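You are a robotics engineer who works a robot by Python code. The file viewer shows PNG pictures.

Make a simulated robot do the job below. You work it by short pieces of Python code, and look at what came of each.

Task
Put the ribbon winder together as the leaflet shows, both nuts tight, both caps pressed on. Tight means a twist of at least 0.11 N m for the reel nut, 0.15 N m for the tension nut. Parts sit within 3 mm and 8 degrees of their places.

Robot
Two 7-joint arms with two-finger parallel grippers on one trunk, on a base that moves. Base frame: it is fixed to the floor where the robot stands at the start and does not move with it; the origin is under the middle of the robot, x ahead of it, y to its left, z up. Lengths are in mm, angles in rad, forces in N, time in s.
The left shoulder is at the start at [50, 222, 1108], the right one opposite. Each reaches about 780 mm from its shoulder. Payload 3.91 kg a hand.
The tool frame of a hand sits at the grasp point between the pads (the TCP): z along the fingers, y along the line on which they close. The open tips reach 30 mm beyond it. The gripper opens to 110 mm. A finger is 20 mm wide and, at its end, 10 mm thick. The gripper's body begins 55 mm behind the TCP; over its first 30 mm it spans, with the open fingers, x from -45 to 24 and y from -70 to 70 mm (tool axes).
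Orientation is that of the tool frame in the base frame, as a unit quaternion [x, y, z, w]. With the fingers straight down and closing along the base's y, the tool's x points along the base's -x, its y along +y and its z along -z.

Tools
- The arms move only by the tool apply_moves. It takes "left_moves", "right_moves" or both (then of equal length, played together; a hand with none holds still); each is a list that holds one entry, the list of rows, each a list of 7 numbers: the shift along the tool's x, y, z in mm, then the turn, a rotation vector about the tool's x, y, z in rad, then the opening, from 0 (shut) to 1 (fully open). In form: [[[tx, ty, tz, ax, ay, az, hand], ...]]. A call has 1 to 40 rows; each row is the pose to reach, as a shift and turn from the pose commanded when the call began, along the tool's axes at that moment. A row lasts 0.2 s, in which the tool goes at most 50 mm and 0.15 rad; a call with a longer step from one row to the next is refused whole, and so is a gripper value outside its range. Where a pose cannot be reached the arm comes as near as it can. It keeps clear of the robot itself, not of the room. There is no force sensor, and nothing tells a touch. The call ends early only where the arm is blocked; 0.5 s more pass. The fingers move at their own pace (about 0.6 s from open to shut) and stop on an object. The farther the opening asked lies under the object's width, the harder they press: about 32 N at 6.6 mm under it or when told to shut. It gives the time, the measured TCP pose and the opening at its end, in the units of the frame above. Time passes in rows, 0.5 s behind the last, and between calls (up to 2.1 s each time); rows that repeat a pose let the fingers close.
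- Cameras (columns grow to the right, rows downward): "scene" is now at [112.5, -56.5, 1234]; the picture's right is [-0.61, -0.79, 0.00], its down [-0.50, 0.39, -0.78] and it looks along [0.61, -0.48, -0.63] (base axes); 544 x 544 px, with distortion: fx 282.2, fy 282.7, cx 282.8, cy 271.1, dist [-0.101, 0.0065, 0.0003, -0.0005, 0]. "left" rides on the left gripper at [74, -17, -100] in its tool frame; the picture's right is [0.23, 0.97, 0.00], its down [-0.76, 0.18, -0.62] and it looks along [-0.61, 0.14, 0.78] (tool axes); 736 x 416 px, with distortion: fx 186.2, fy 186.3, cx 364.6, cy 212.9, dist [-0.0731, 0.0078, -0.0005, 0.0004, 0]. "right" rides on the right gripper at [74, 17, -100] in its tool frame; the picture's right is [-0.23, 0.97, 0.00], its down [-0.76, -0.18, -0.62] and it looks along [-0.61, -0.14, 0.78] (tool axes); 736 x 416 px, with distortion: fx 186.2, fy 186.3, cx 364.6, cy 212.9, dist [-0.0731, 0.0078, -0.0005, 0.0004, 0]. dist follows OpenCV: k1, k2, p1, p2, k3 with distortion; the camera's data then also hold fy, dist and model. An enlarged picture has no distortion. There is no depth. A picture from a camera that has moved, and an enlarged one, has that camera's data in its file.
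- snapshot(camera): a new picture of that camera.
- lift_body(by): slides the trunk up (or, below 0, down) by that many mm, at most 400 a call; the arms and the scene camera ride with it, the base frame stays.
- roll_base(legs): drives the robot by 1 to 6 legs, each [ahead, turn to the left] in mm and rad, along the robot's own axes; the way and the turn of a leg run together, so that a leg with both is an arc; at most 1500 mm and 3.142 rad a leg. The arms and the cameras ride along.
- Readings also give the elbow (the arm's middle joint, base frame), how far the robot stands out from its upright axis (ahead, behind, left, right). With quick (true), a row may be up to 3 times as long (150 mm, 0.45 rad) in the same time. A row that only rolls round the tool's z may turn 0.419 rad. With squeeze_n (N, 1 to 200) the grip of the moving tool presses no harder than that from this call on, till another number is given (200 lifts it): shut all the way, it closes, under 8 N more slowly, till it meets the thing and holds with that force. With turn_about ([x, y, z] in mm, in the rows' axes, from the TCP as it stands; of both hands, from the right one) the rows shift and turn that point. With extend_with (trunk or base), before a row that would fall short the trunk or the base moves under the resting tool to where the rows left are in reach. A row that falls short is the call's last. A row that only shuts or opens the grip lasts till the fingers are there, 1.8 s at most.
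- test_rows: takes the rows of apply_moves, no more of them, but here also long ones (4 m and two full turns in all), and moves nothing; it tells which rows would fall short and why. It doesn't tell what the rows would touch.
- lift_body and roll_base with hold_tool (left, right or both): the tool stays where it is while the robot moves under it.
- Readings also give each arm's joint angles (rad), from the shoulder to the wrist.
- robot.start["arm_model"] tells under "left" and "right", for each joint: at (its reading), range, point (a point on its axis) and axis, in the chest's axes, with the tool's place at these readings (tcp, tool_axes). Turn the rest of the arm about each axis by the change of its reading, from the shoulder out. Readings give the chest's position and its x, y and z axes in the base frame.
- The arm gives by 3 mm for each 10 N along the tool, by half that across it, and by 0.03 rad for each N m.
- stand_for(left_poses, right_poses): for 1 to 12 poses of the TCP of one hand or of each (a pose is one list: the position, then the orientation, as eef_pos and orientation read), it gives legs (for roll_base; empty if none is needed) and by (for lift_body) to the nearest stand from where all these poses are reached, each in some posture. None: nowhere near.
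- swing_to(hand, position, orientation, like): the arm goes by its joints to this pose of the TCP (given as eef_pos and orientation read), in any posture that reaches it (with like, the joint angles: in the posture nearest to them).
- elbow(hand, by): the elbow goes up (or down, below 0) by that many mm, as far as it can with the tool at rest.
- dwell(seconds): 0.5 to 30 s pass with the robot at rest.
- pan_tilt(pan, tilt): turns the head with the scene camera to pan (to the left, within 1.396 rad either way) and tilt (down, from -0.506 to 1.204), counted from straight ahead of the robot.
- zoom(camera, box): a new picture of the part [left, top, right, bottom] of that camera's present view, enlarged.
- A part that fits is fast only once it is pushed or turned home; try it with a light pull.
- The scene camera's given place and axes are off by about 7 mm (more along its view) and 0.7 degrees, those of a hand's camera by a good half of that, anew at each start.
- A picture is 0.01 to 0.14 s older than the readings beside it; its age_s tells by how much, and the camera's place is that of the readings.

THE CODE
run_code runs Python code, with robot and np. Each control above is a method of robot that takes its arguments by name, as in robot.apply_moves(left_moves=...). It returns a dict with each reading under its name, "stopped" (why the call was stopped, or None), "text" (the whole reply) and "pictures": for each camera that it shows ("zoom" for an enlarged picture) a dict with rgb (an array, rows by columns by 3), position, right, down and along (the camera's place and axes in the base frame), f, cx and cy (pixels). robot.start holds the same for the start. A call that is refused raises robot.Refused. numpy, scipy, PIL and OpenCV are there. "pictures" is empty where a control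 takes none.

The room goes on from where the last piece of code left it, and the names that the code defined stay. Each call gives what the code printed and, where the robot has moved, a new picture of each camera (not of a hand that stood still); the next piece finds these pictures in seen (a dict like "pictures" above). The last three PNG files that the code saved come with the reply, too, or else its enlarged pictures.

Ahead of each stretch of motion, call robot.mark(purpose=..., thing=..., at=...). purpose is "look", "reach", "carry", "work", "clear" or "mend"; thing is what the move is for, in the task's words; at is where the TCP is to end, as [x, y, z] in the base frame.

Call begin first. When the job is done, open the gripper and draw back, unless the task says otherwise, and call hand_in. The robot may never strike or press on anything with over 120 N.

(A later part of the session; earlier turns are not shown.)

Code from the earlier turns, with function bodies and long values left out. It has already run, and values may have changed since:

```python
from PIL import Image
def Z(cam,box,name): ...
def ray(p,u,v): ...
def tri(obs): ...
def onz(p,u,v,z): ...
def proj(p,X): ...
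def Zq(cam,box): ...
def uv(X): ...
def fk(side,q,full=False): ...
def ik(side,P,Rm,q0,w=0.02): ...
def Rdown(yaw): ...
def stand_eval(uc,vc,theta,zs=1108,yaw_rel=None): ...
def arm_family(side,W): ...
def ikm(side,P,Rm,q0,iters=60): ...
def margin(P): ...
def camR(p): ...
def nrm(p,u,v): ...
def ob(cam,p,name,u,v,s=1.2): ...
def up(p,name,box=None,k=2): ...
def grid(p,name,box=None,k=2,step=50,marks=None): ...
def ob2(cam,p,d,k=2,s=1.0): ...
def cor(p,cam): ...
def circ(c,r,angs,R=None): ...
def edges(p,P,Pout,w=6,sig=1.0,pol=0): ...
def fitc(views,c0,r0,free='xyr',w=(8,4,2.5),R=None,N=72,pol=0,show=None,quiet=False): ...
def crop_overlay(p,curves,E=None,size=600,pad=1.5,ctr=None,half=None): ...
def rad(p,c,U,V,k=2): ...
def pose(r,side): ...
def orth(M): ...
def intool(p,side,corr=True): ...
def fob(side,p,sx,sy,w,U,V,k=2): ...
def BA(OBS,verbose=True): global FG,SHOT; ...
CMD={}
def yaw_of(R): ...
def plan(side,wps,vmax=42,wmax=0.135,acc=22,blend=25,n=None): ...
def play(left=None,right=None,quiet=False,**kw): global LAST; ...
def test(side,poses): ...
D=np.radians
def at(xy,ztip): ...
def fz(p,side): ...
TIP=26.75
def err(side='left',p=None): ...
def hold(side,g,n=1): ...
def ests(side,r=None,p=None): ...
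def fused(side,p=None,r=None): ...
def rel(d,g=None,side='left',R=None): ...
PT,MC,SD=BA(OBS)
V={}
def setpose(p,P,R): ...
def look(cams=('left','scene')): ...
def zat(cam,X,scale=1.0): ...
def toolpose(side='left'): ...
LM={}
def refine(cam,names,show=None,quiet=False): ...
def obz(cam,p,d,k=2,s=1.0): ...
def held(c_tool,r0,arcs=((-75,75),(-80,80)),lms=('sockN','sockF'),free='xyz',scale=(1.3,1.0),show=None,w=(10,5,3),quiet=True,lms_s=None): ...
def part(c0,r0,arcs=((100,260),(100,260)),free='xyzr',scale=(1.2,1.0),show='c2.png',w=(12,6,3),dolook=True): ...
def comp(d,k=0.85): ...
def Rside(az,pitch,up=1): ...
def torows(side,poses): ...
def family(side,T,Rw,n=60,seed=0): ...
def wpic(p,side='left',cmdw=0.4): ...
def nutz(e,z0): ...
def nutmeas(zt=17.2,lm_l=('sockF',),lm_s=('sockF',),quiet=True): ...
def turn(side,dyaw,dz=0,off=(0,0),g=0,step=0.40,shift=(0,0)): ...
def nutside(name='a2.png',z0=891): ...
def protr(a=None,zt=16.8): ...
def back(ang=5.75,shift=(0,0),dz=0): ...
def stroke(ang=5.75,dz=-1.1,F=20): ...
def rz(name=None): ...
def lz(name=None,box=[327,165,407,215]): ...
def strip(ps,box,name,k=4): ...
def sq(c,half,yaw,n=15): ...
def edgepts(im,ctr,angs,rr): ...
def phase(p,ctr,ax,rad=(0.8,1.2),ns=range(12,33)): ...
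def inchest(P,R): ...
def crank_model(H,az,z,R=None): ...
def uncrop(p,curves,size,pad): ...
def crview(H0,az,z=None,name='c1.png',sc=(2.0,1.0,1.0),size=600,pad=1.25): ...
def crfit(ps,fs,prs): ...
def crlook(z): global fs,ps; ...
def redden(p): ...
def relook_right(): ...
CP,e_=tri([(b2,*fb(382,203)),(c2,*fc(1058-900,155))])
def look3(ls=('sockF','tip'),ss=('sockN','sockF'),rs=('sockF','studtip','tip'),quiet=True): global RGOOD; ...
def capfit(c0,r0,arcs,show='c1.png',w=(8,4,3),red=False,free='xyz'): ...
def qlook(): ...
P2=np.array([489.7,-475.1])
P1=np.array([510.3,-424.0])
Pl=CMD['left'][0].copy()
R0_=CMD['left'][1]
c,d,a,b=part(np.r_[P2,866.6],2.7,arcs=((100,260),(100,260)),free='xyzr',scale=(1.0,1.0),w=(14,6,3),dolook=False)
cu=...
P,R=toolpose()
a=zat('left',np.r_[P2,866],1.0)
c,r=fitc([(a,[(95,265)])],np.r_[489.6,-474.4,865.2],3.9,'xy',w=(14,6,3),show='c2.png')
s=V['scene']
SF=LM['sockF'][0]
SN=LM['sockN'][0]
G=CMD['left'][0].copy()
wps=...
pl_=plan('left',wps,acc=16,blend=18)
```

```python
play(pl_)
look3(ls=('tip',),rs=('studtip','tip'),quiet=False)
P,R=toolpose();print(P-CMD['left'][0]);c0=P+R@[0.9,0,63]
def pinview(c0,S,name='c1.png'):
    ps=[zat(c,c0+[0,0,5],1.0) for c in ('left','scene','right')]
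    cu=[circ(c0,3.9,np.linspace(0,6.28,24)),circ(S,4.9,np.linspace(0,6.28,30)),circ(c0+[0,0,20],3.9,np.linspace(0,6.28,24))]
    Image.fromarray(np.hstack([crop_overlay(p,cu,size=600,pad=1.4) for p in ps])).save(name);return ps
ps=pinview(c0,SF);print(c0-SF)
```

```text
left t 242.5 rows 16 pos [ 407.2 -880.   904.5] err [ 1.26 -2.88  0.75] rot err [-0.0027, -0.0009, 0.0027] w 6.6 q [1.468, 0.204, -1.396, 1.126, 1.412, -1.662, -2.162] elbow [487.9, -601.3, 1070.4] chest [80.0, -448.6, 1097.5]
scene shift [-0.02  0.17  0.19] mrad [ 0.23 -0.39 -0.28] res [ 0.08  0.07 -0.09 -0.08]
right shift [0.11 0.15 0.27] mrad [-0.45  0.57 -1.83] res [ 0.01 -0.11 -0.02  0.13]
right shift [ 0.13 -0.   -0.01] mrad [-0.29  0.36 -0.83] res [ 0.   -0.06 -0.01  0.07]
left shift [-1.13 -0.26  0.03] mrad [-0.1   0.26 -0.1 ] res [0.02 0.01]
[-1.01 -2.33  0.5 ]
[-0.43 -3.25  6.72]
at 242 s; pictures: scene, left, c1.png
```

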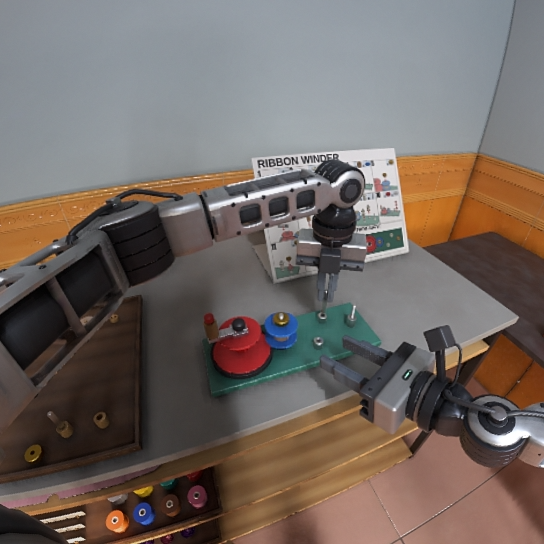

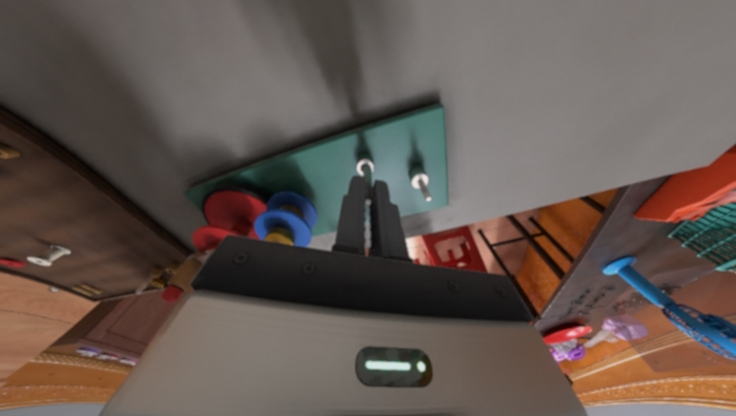

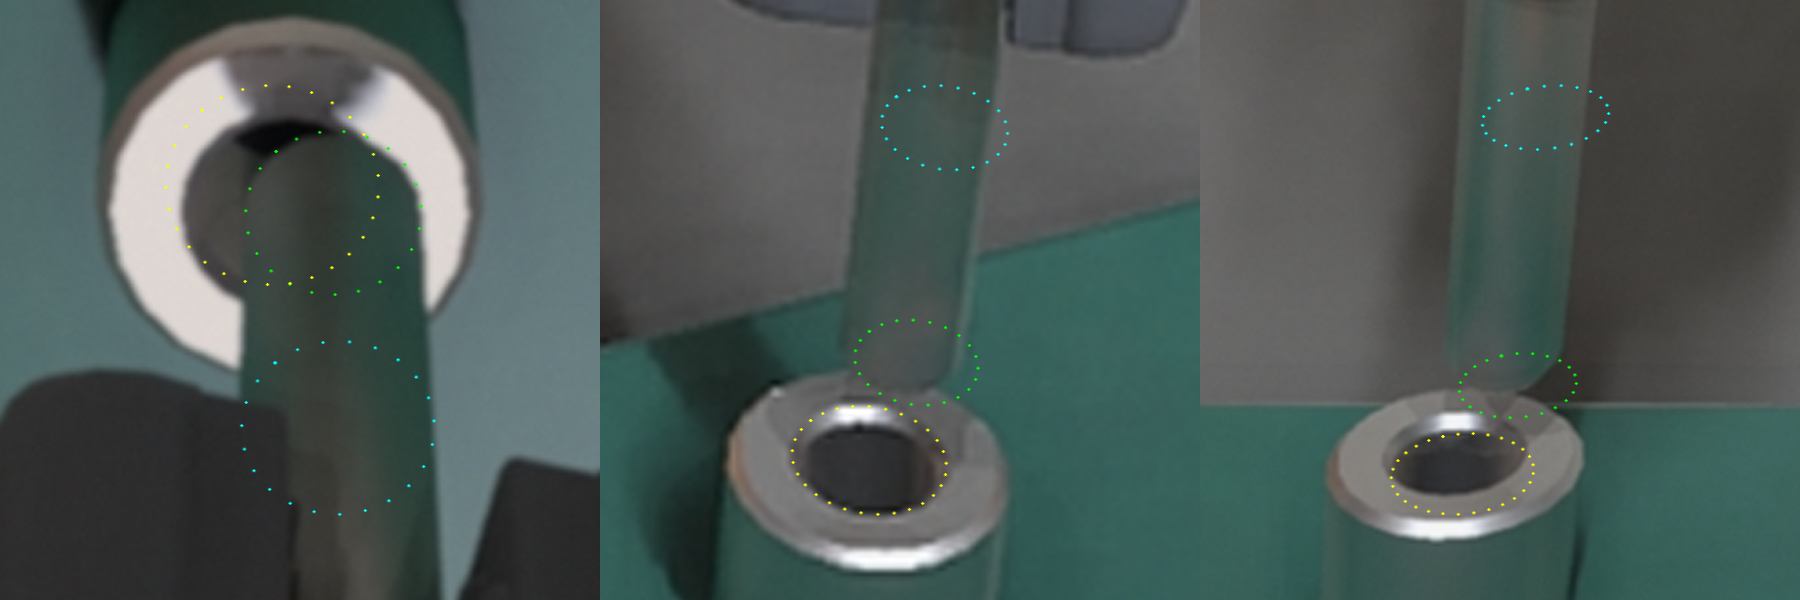

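```python
play([rel((-0.4,1.8,-2)),rel((-0.4,1.8,-4.3))])
def relative(S,zs,r0,cams=('left','scene','right'),sarc={'left':(8.3,[(-100,100)]),'scene':(4.9,[(-100,100)]),'right':(4.9,[(-100,100)])},guess=(0,0),show='c1.png',w=(16,8,4)):
    ps=[]
    for cam in cams:
        p=zat(cam,S+[0,0,6],1.0)
        c,_=fitc([(p,sarc[cam][1])],S,sarc[cam][0],'xy',w=(12,6,3),quiet=True)
        q=setpose(p,np.array(p['position'])-(c-S),camR(p));ps.append(q);print(cam,(c-S).round(2),end=' ')
    print();cs=[]
    for z in zs:
        c,_=fitc([(p,[(-100,-80),(80,100)]) for p in ps],S+[guess[0],guess[1],z],r0,'xy',w=w,N=144,quiet=True);cs.append(c);print('z',z,(c-S)[:2].round(2))
    cu=[circ(c,r0,np.linspace(0,6.28,24)) for c in cs]+[circ(S,4.9,np.linspace(0,6.28,30))]
    Image.fromarray(np.hstack([crop_overlay(p,cu,size=600,pad=1.5) for p in ps])).save(show);return cs,ps
look(('left','scene'));relook_right()
cs,ps=relative(SF,(9,20),3.9)
```

```text
left t 243.4 rows 2 pos [ 406.2 -877.4  900.9] err [ 0.66 -2.08  1.45] rot err [-0.0027, -0.0009, 0.0027] w 6.6 q [1.461, 0.209, -1.398, 1.134, 1.407, -1.656, -2.159] elbow [488.2, -602.1, 1067.1] chest [80.0, -448.6, 1097.5]
left [0.57 0.44 0.  ] scene [-0.33  0.1   0.  ] right [-0.57  1.23  0.  ] 
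z 9 [ 1.23 -2.18]
z 20 [ 0.79 -1.84]
at 243 s; pictures: scene, left, c1.png
```

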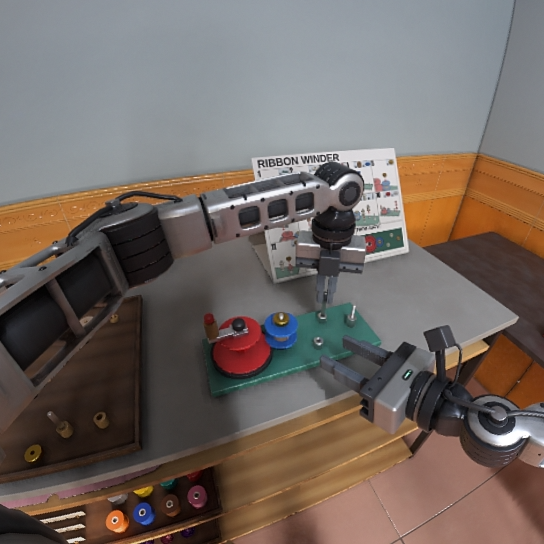

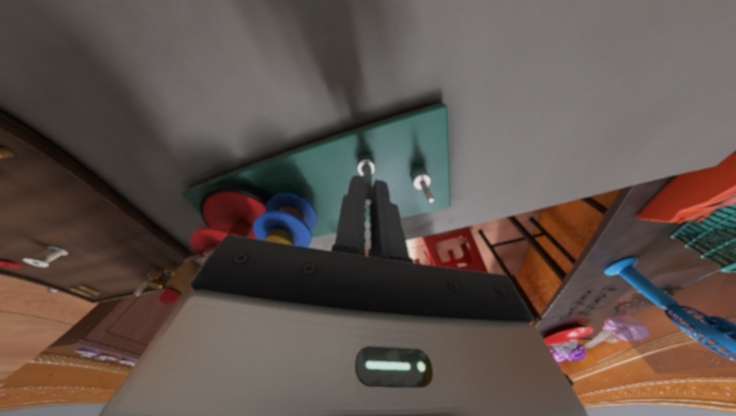

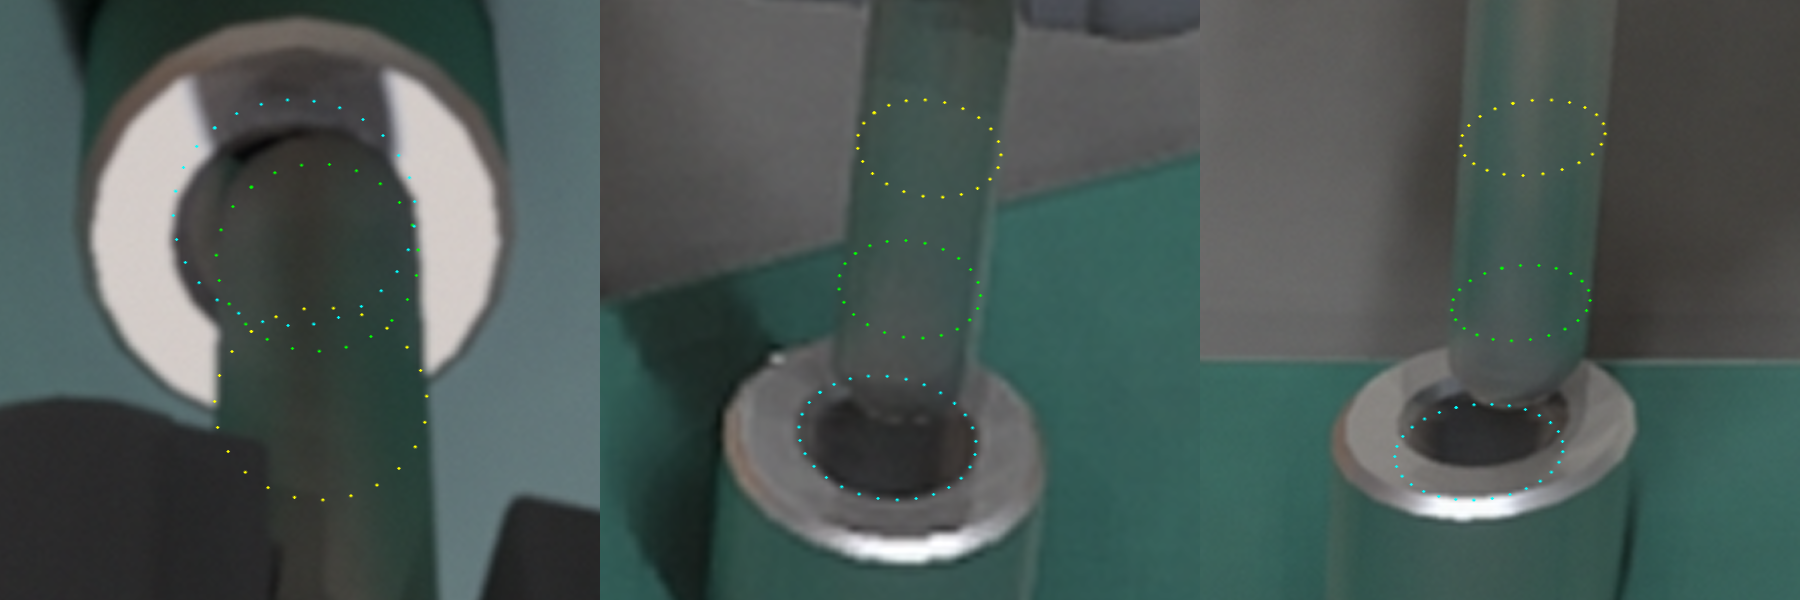

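```python
play([rel((-0.8,1.8,-0.3)),rel((-0.8,1.8,-2.5)),rel((-0.8,1.8,-6.5))])
look(('left','scene'));relook_right()
cs,ps=relative(SF,(9,18),3.9)
```

```text
left t 244.2 rows 3 pos [ 404.6 -872.8  899.9] err [-0.14  0.72  6.95] rot err [-0.0054, -0.0017, 0.0027] w 6.6 q [1.454, 0.222, -1.398, 1.161, 1.403, -1.655, -2.145] elbow [489.4, -597.2, 1064.2] chest [79.3, -448.8, 1096.9]
left [-0.37  0.55  0.  ] scene [-0.32  0.24  0.  ] right [-1.14  1.31  0.  ] 
z 9 [0.71 1.1 ]
z 18 [0.34 1.42]
at 244 s; pictures: scene, left, c1.png
```

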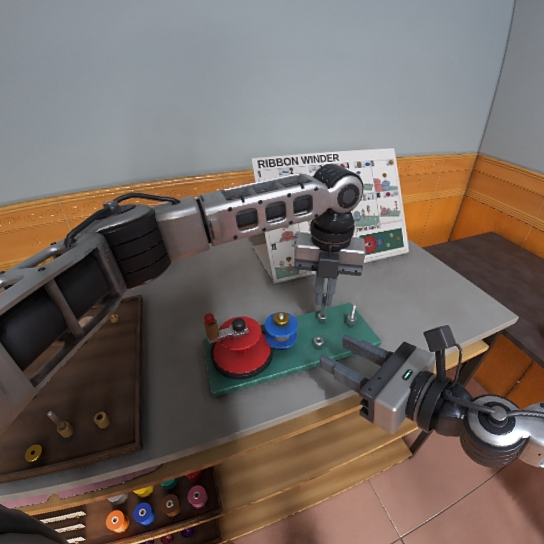

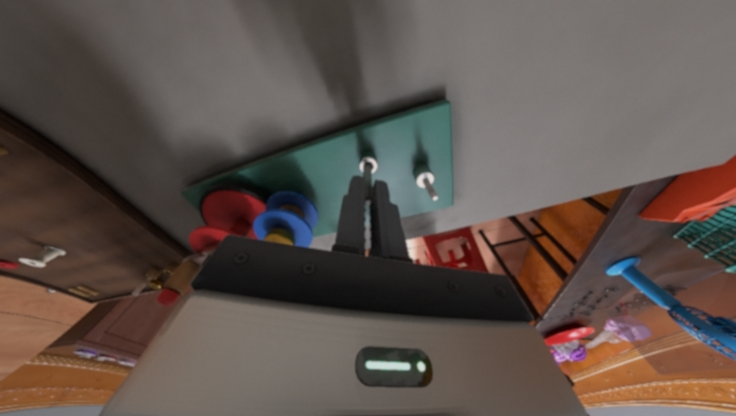

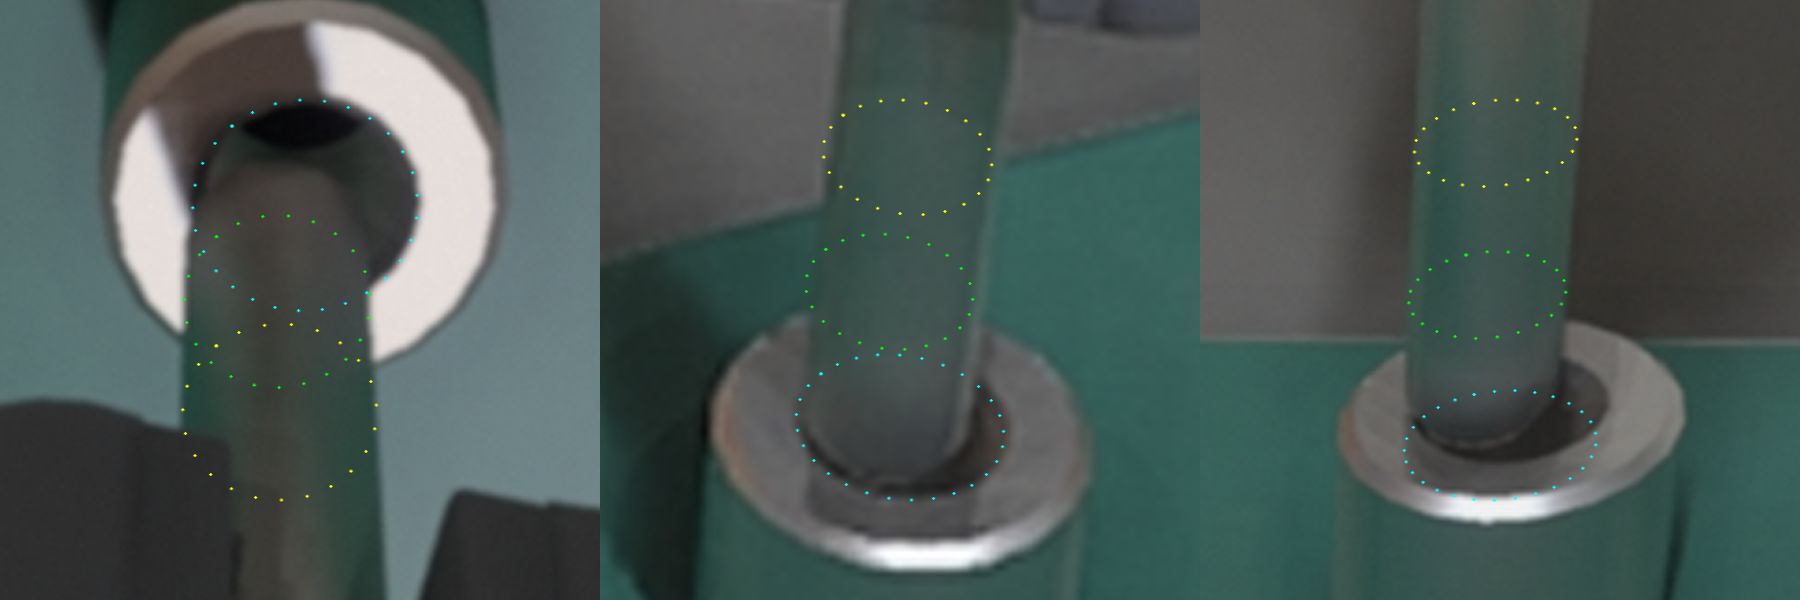

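```python
robot.mark(purpose='mend',thing='first guide pin',at=(CMD['left'][0]+[0.3,-1.2,0]).tolist())
play([rel((0.1,-0.4,3.5)),rel((0.25,-1.0,3.8))])
look(('left','scene'));relook_right()
cs,ps=relative(SF,(9,18),3.9)
```

```text
left t 245.5 rows 2 pos [ 405.1 -877.3  898.6] err [ 0.11 -2.78  1.85] rot err [-0.0027, -0.0009, 0.0027] w 6.6 q [1.454, 0.218, -1.396, 1.152, 1.403, -1.656, -2.15] elbow [485.8, -600.3, 1064.3] chest [79.7, -448.9, 1097.2]
left [ 0.12 -0.68  0.  ] scene [-0.28  0.06  0.  ] right [-0.84  0.73  0.  ] 
z 9 [-0.34  1.25]
z 18 [0.09 1.18]
at 246 s; pictures: scene, c1.png
```

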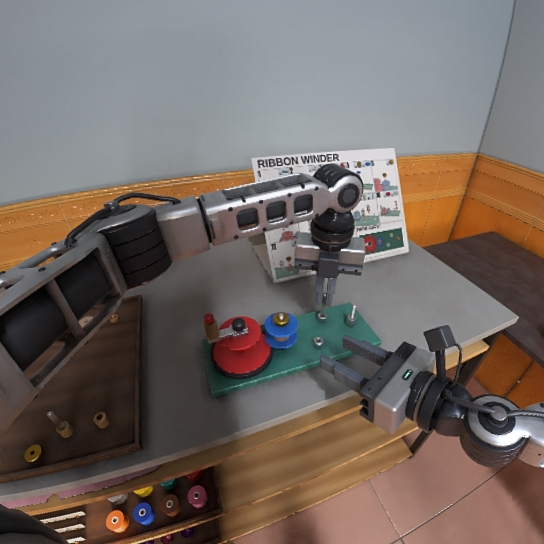

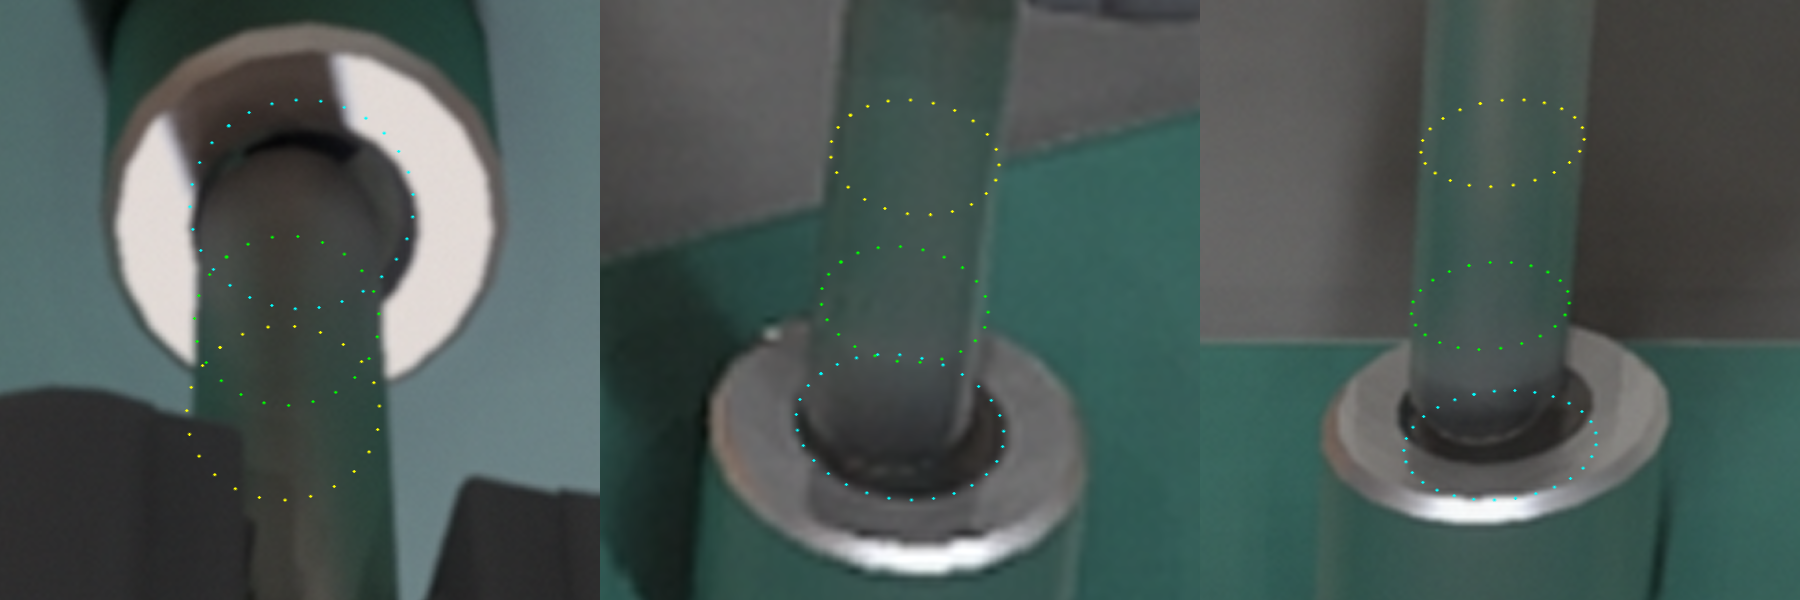

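```python
robot.mark(purpose='carry',thing='first guide pin',at=(CMD['left'][0]+[0,0,-14]).tolist())
r=play([rel((-0.1,-0.3,-1.5)),rel((-0.1,-0.3,-4.5))])
look(('left','scene'));relook_right()
cs,ps=relative(SF,(9,18),3.9)
```

```text
left t 246.3 rows 2 pos [ 404.9 -876.   893.1] err [ 0.01 -1.18  0.85] rot err [-0.0027, -0.0009, 0.0027] w 6.6 q [1.445, 0.218, -1.4, 1.15, 1.398, -1.648, -2.15] elbow [487.7, -601.6, 1063.6] chest [79.7, -448.9, 1097.2]
left [-0.54  0.26  0.  ] scene [-0.39  0.13  0.  ] right [-0.15  1.84  0.  ] 
z 9 [ 1.62 -0.93]
z 18 [ 1.08 -0.6 ]
at 246 s; pictures: scene, left, c1.png
```

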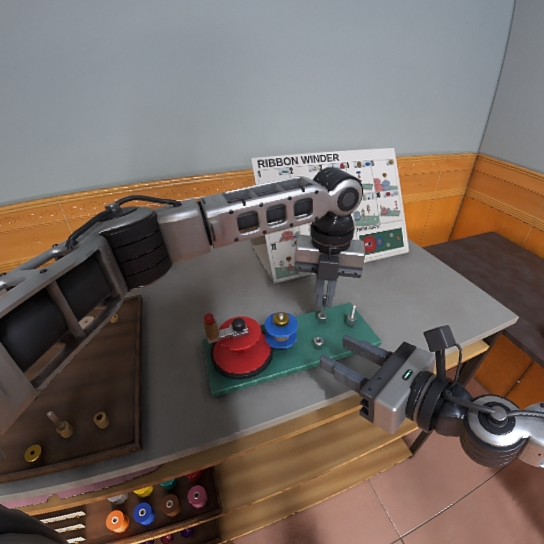

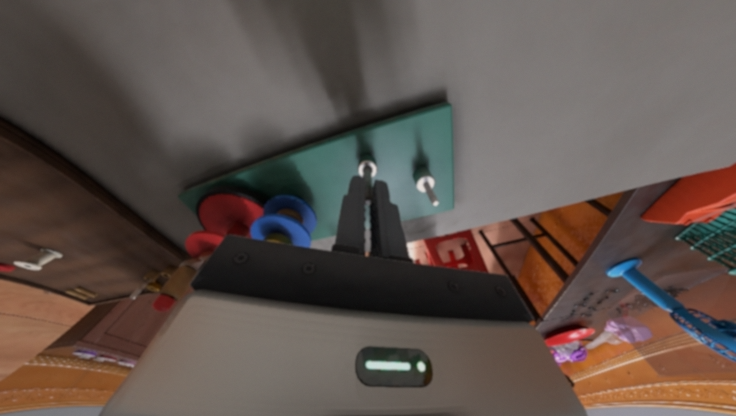

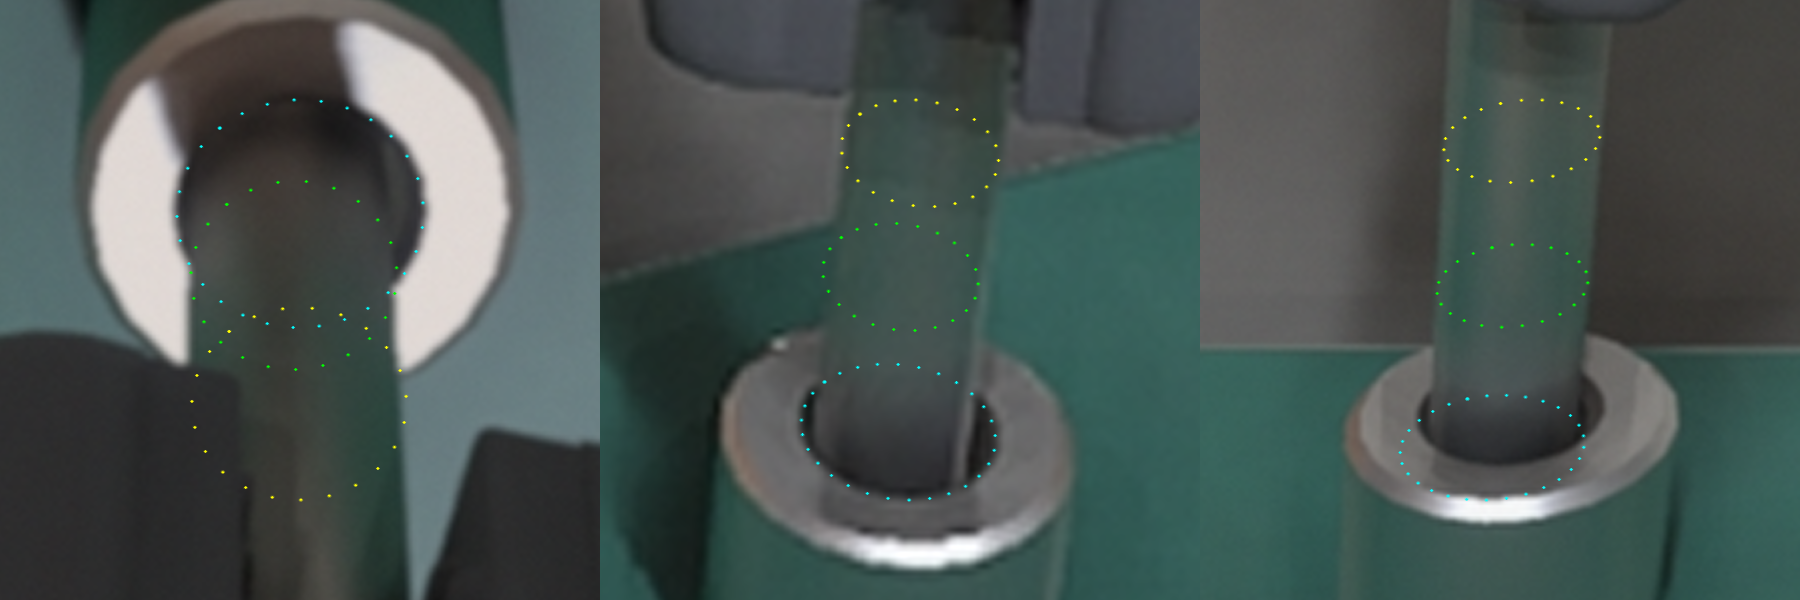

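```python
r=play([rel((0,0,-3)),rel((0,0,-7)),rel((0,0,-10)),rel((0,0,-12.5))])
def sockview(S,name='c1.png',cams=('scene','right')):
    look(('scene',));relook_right()
    ps=[zat(c,S+[0,0,18],1.0) for c in cams];cu=[circ(S,8.3,np.linspace(0,6.28,30)),circ(S+[0,0,41],2.6,np.linspace(0,6.28,12))]
    Image.fromarray(np.hstack([crop_overlay(p,cu,size=800,pad=1.3) for p in ps])).save(name);return ps
sA=sockview(SF)
```

```text
left t 247.3 rows 4 pos [ 404.8 -876.9  883.7] err [-0.09 -2.08  3.95] rot err [-0.0054, -0.0017, 0.0027] w 6.6 q [1.426, 0.216, -1.407, 1.15, 1.384, -1.63, -2.15] elbow [487.7, -596.2, 1058.6] chest [79.5, -448.6, 1097.3]
at 247 s; pictures: scene, left, c1.png
```

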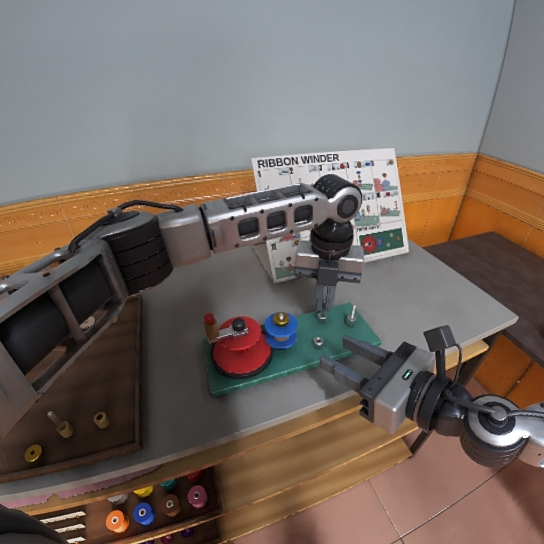

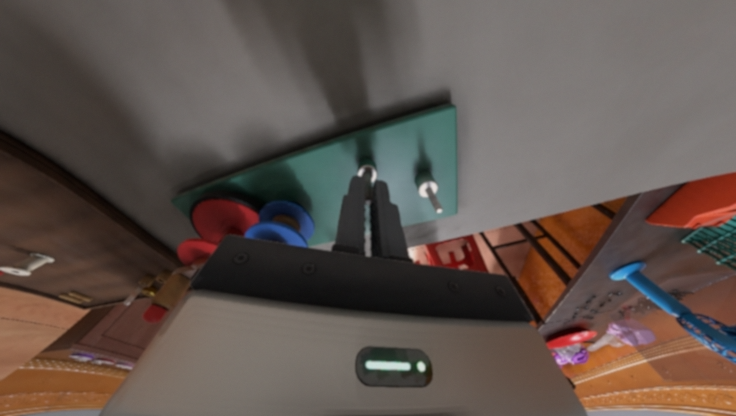

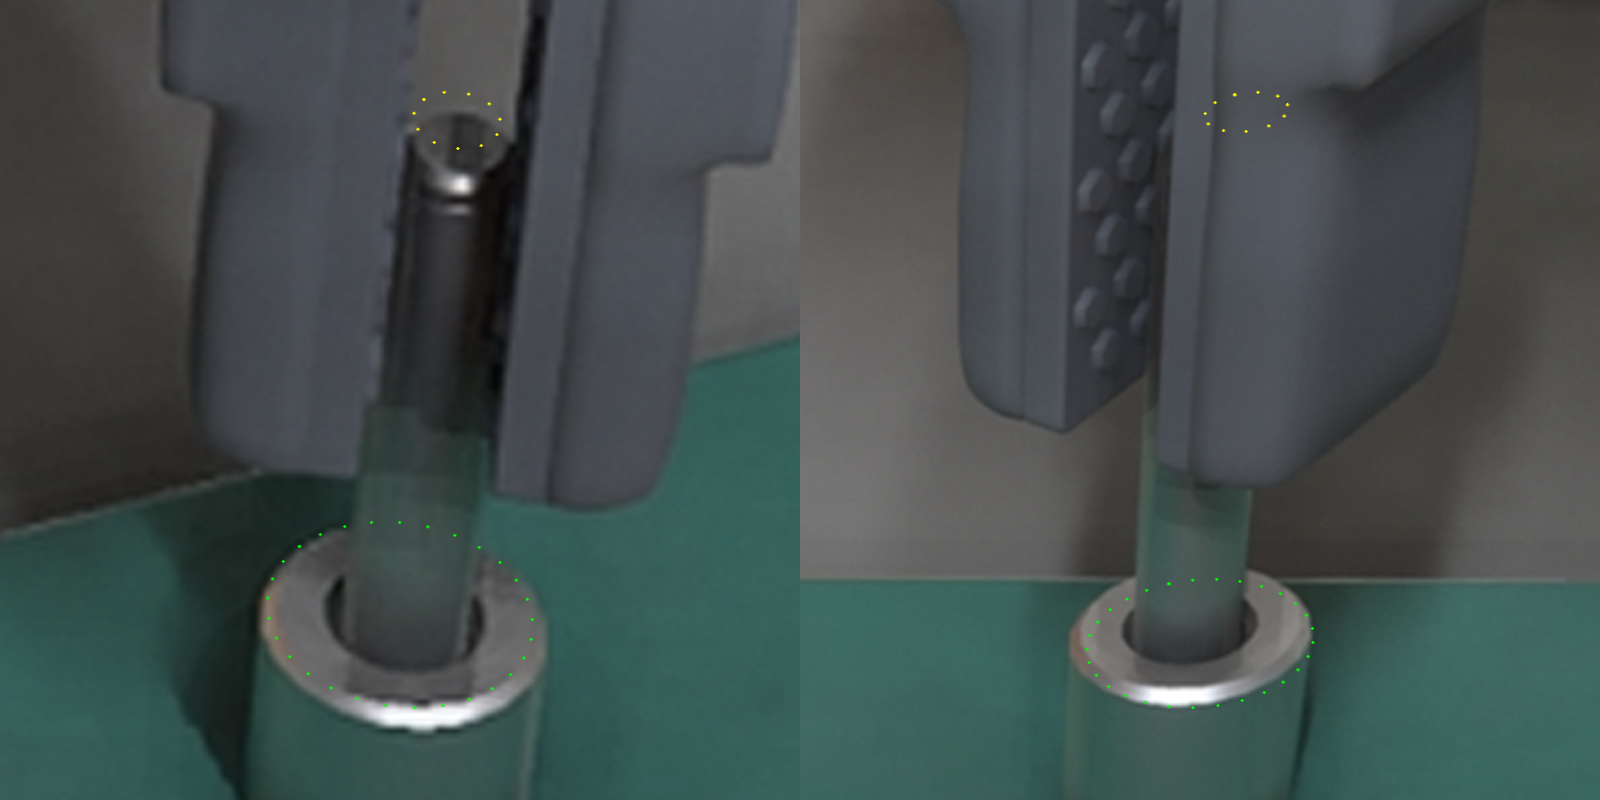

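```python
robot.mark(purpose='work',thing='first guide pin',at=(CMD['left'][0]+[0,0,-5]).tolist())
play([rel((0,0,-2.5)),rel((0,0,-5))])
sB=sockview(SF,'c2.png')
play([rel((0,0,4)),rel((0,0,8.5)),rel((0,0,11.5))])
sC=sockview(SF,'c3.png')
```

```text
left t 247.9 rows 2 pos [ 404.6 -876.9  883.6] err [-0.29 -2.08  8.85] rot err [-0.0063, -0.0035, 0.0044] w 6.6 q [1.426, 0.215, -1.405, 1.147, 1.382, -1.628, -2.152] elbow [487.7, -596.2, 1058.6] chest [79.1, -448.1, 1098.2]
left t 248.9 rows 3 pos [ 404.9 -875.9  888.1] err [ 0.01 -1.08  1.85] rot err [-0.0045, 0.0, 0.0044] w 6.6 q [1.433, 0.218, -1.398, 1.152, 1.388, -1.641, -2.152] elbow [490.0, -596.8, 1058.0] chest [79.5, -448.7, 1097.0]
at 249 s; pictures: scene, left, c2.png, c3.png
```

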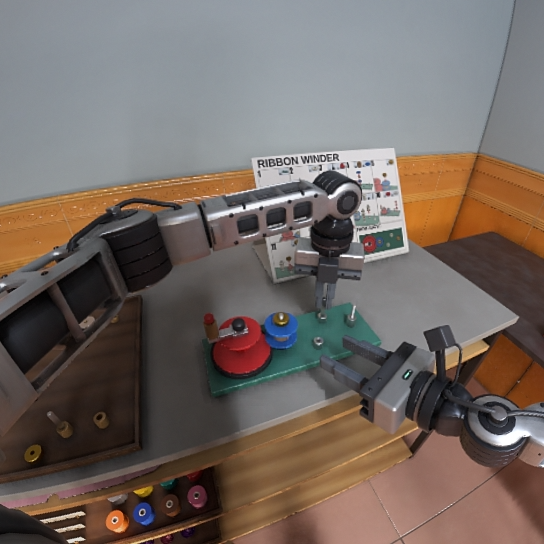

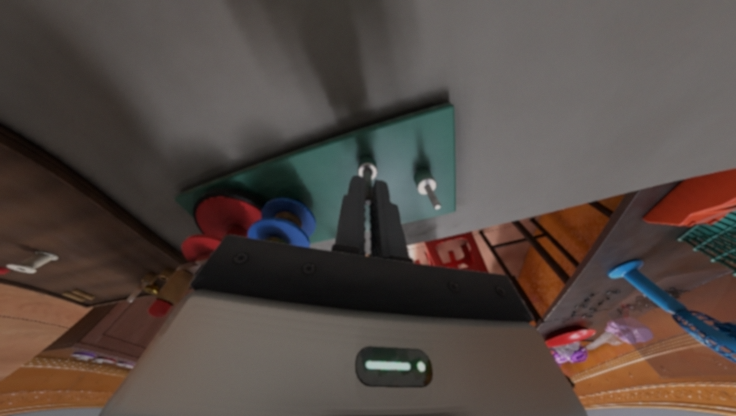

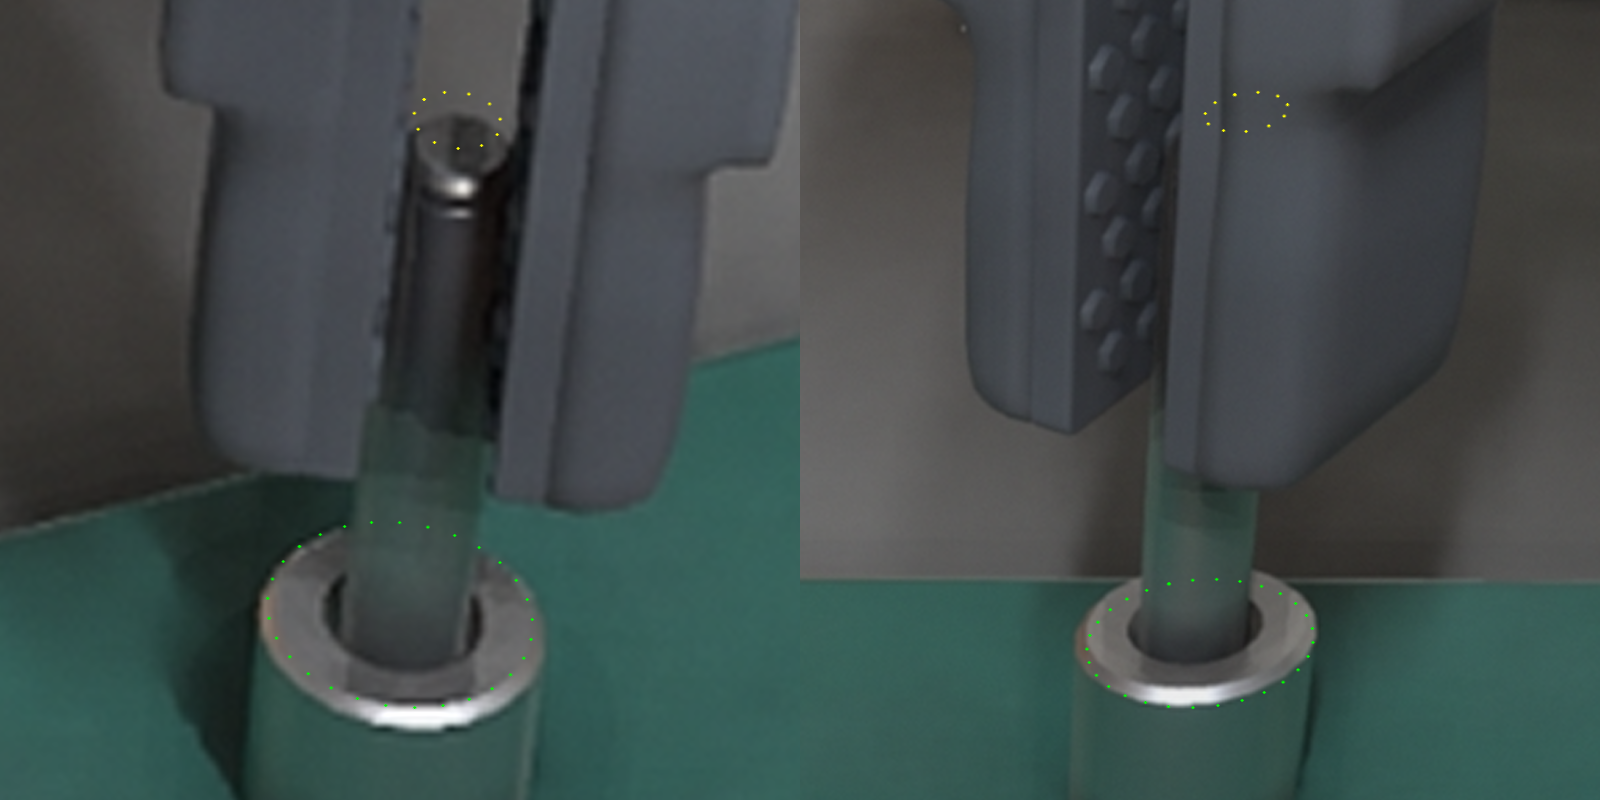

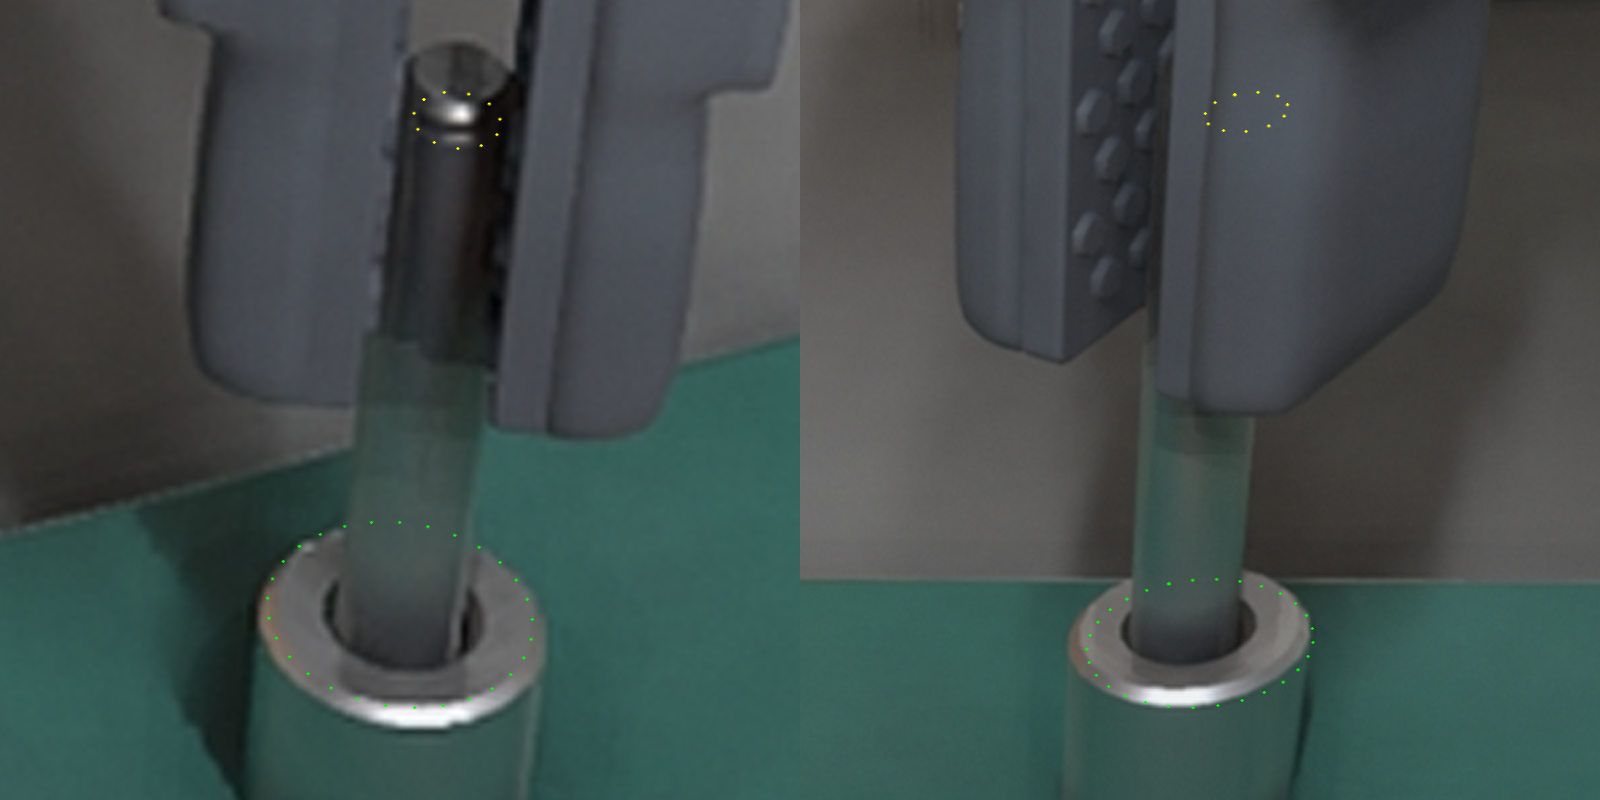

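```python
play([rel((0,0,-4)),rel((0,0,-9)),rel((0,0,-13.5))])
Pl=CMD['left'][0].copy();R0_=CMD['left'][1]
robot.mark(purpose='clear',thing='first guide pin',at=at(SF[:2],900).tolist())
play([rel((0,0,5)),rel((0,0,8.5)),rel((0,0,8.5),.16)],quiet=True)
robot.mark(purpose='reach',thing='second guide pin',at=at(P1,848).tolist())
wps=[(at(Pl[:2],905),R0_,.17),(at((515,-765),935),Rdown(D(-30)),.19),(at((545,-590),935),Rdown(D(-2)),.2),(at(P1+[6,-8],905),Rdown(D(19)),.2),(at(P1,874),Rdown(D(20)),.2)]
pl_=plan('left',wps,acc=20,blend=14);print(len(pl_),[np.round(p[0]-[0,0,TIP]).tolist() for p in pl_]);test('left',pl_+[(at(P1,848),Rdown(D(20)),.2)])
```

```text
left t 249.7 rows 3 pos [ 403.8 -875.6  883.3] err [-1.09 -0.78 10.55] rot err [-0.0107, 0.001, 0.0044] w 6.6 q [1.422, 0.216, -1.4, 1.147, 1.379, -1.628, -2.155] elbow [488.9, -598.0, 1057.4] chest [80.4, -448.8, 1097.2]
16 [[405.0, -875.0, 864.0], [405.0, -875.0, 894.0], [427.0, -853.0, 911.0], [456.0, -824.0, 919.0], [485.0, -795.0, 927.0], [513.0, -765.0, 934.0], [522.0, -725.0, 935.0], [529.0, -684.0, 935.0], [536.0, -643.0, 935.0], [543.0, -601.0, 935.0], [540.0, -561.0, 929.0], [532.0, -520.0, 922.0], [525.0, -480.0, 914.0], [518.0, -440.0, 906.0], [512.0, -426.0, 883.0], [510.0, -424.0, 874.0]]
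17 every row is in reach
at 251 s; pictures: scene, left
```

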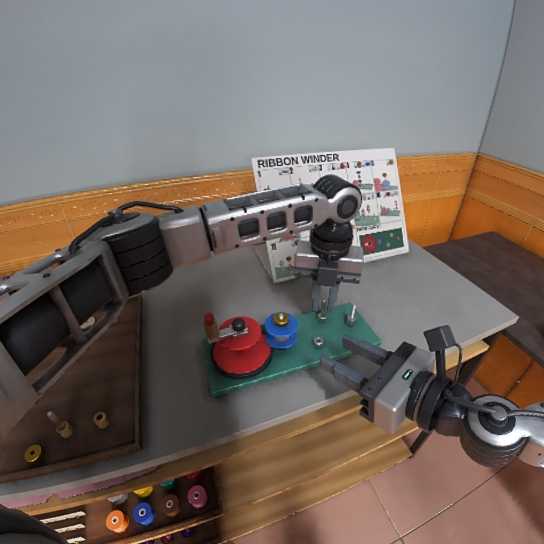

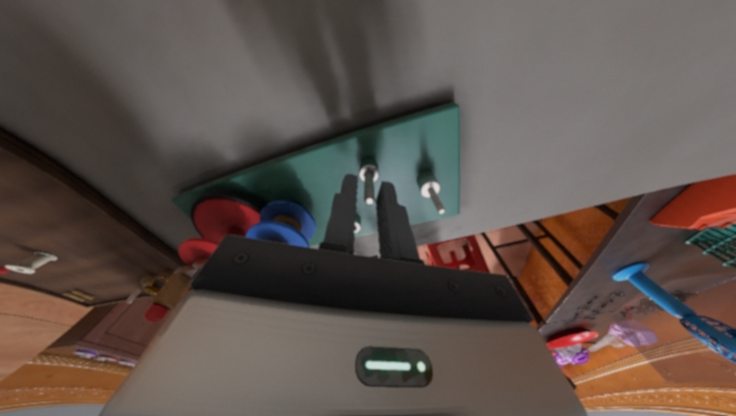

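```python
play(pl_)
look(('left','scene'));relook_right();refine('scene',('sockN','tip'),quiet=False);refine('right',('studtip','tip'));
c,d,a,b=part(np.r_[P1,865.2],3.9,arcs=([(95,135),(225,265)],[(95,135),(225,265)]),free='xy',scale=(1.0,1.0),w=(14,6,3),dolook=False)
print(d)
ps=[zat(c_,SF+[0,0,18],1.0) for c_ in ('scene','right')];cu=[circ(SF,8.3,np.linspace(0,6.28,30)),circ(SF+[0,0,40],2.6,np.linspace(0,6.28,12))]
Image.fromarray(np.hstack([crop_overlay(p,cu,size=800,pad=1.3) for p in ps])).save('c1.png');fb,fc=[uncrop(p,cu,800,1.3) for p in ps]
```

```text
left t 254.3 rows 16 pos [ 508.8 -425.1  899.5] err [-1.5  -1.1  -1.25] rot err [-0.0013, -0.0043, 0.0026] w 21.6 q [1.306, 2.004, -1.388, 2.517, 1.583, -1.447, -1.255] elbow [477.4, -141.7, 1125.1] chest [79.9, -449.0, 1093.0]
scene shift [ 0.25 -0.07 -0.25] mrad [ 0.22 -0.17 -0.38] res [ 0.   -0.08 -0.    0.09]
right shift [-0.27 -0.18  0.02] mrad [-0.07  0.13 -0.09] res [ 0.01 -0.01 -0.    0.01]
fit [ 509.79 -424.55  865.2 ] r 3.9 medres 0.15 n 30
  tool-cmd [-1.75 -1.1  -1.02] in tool [ 1.21 -0.18 34.53]
[  1.24   0.55 -34.53]
at 254 s; pictures: scene, left, c2.png, c1.png
```

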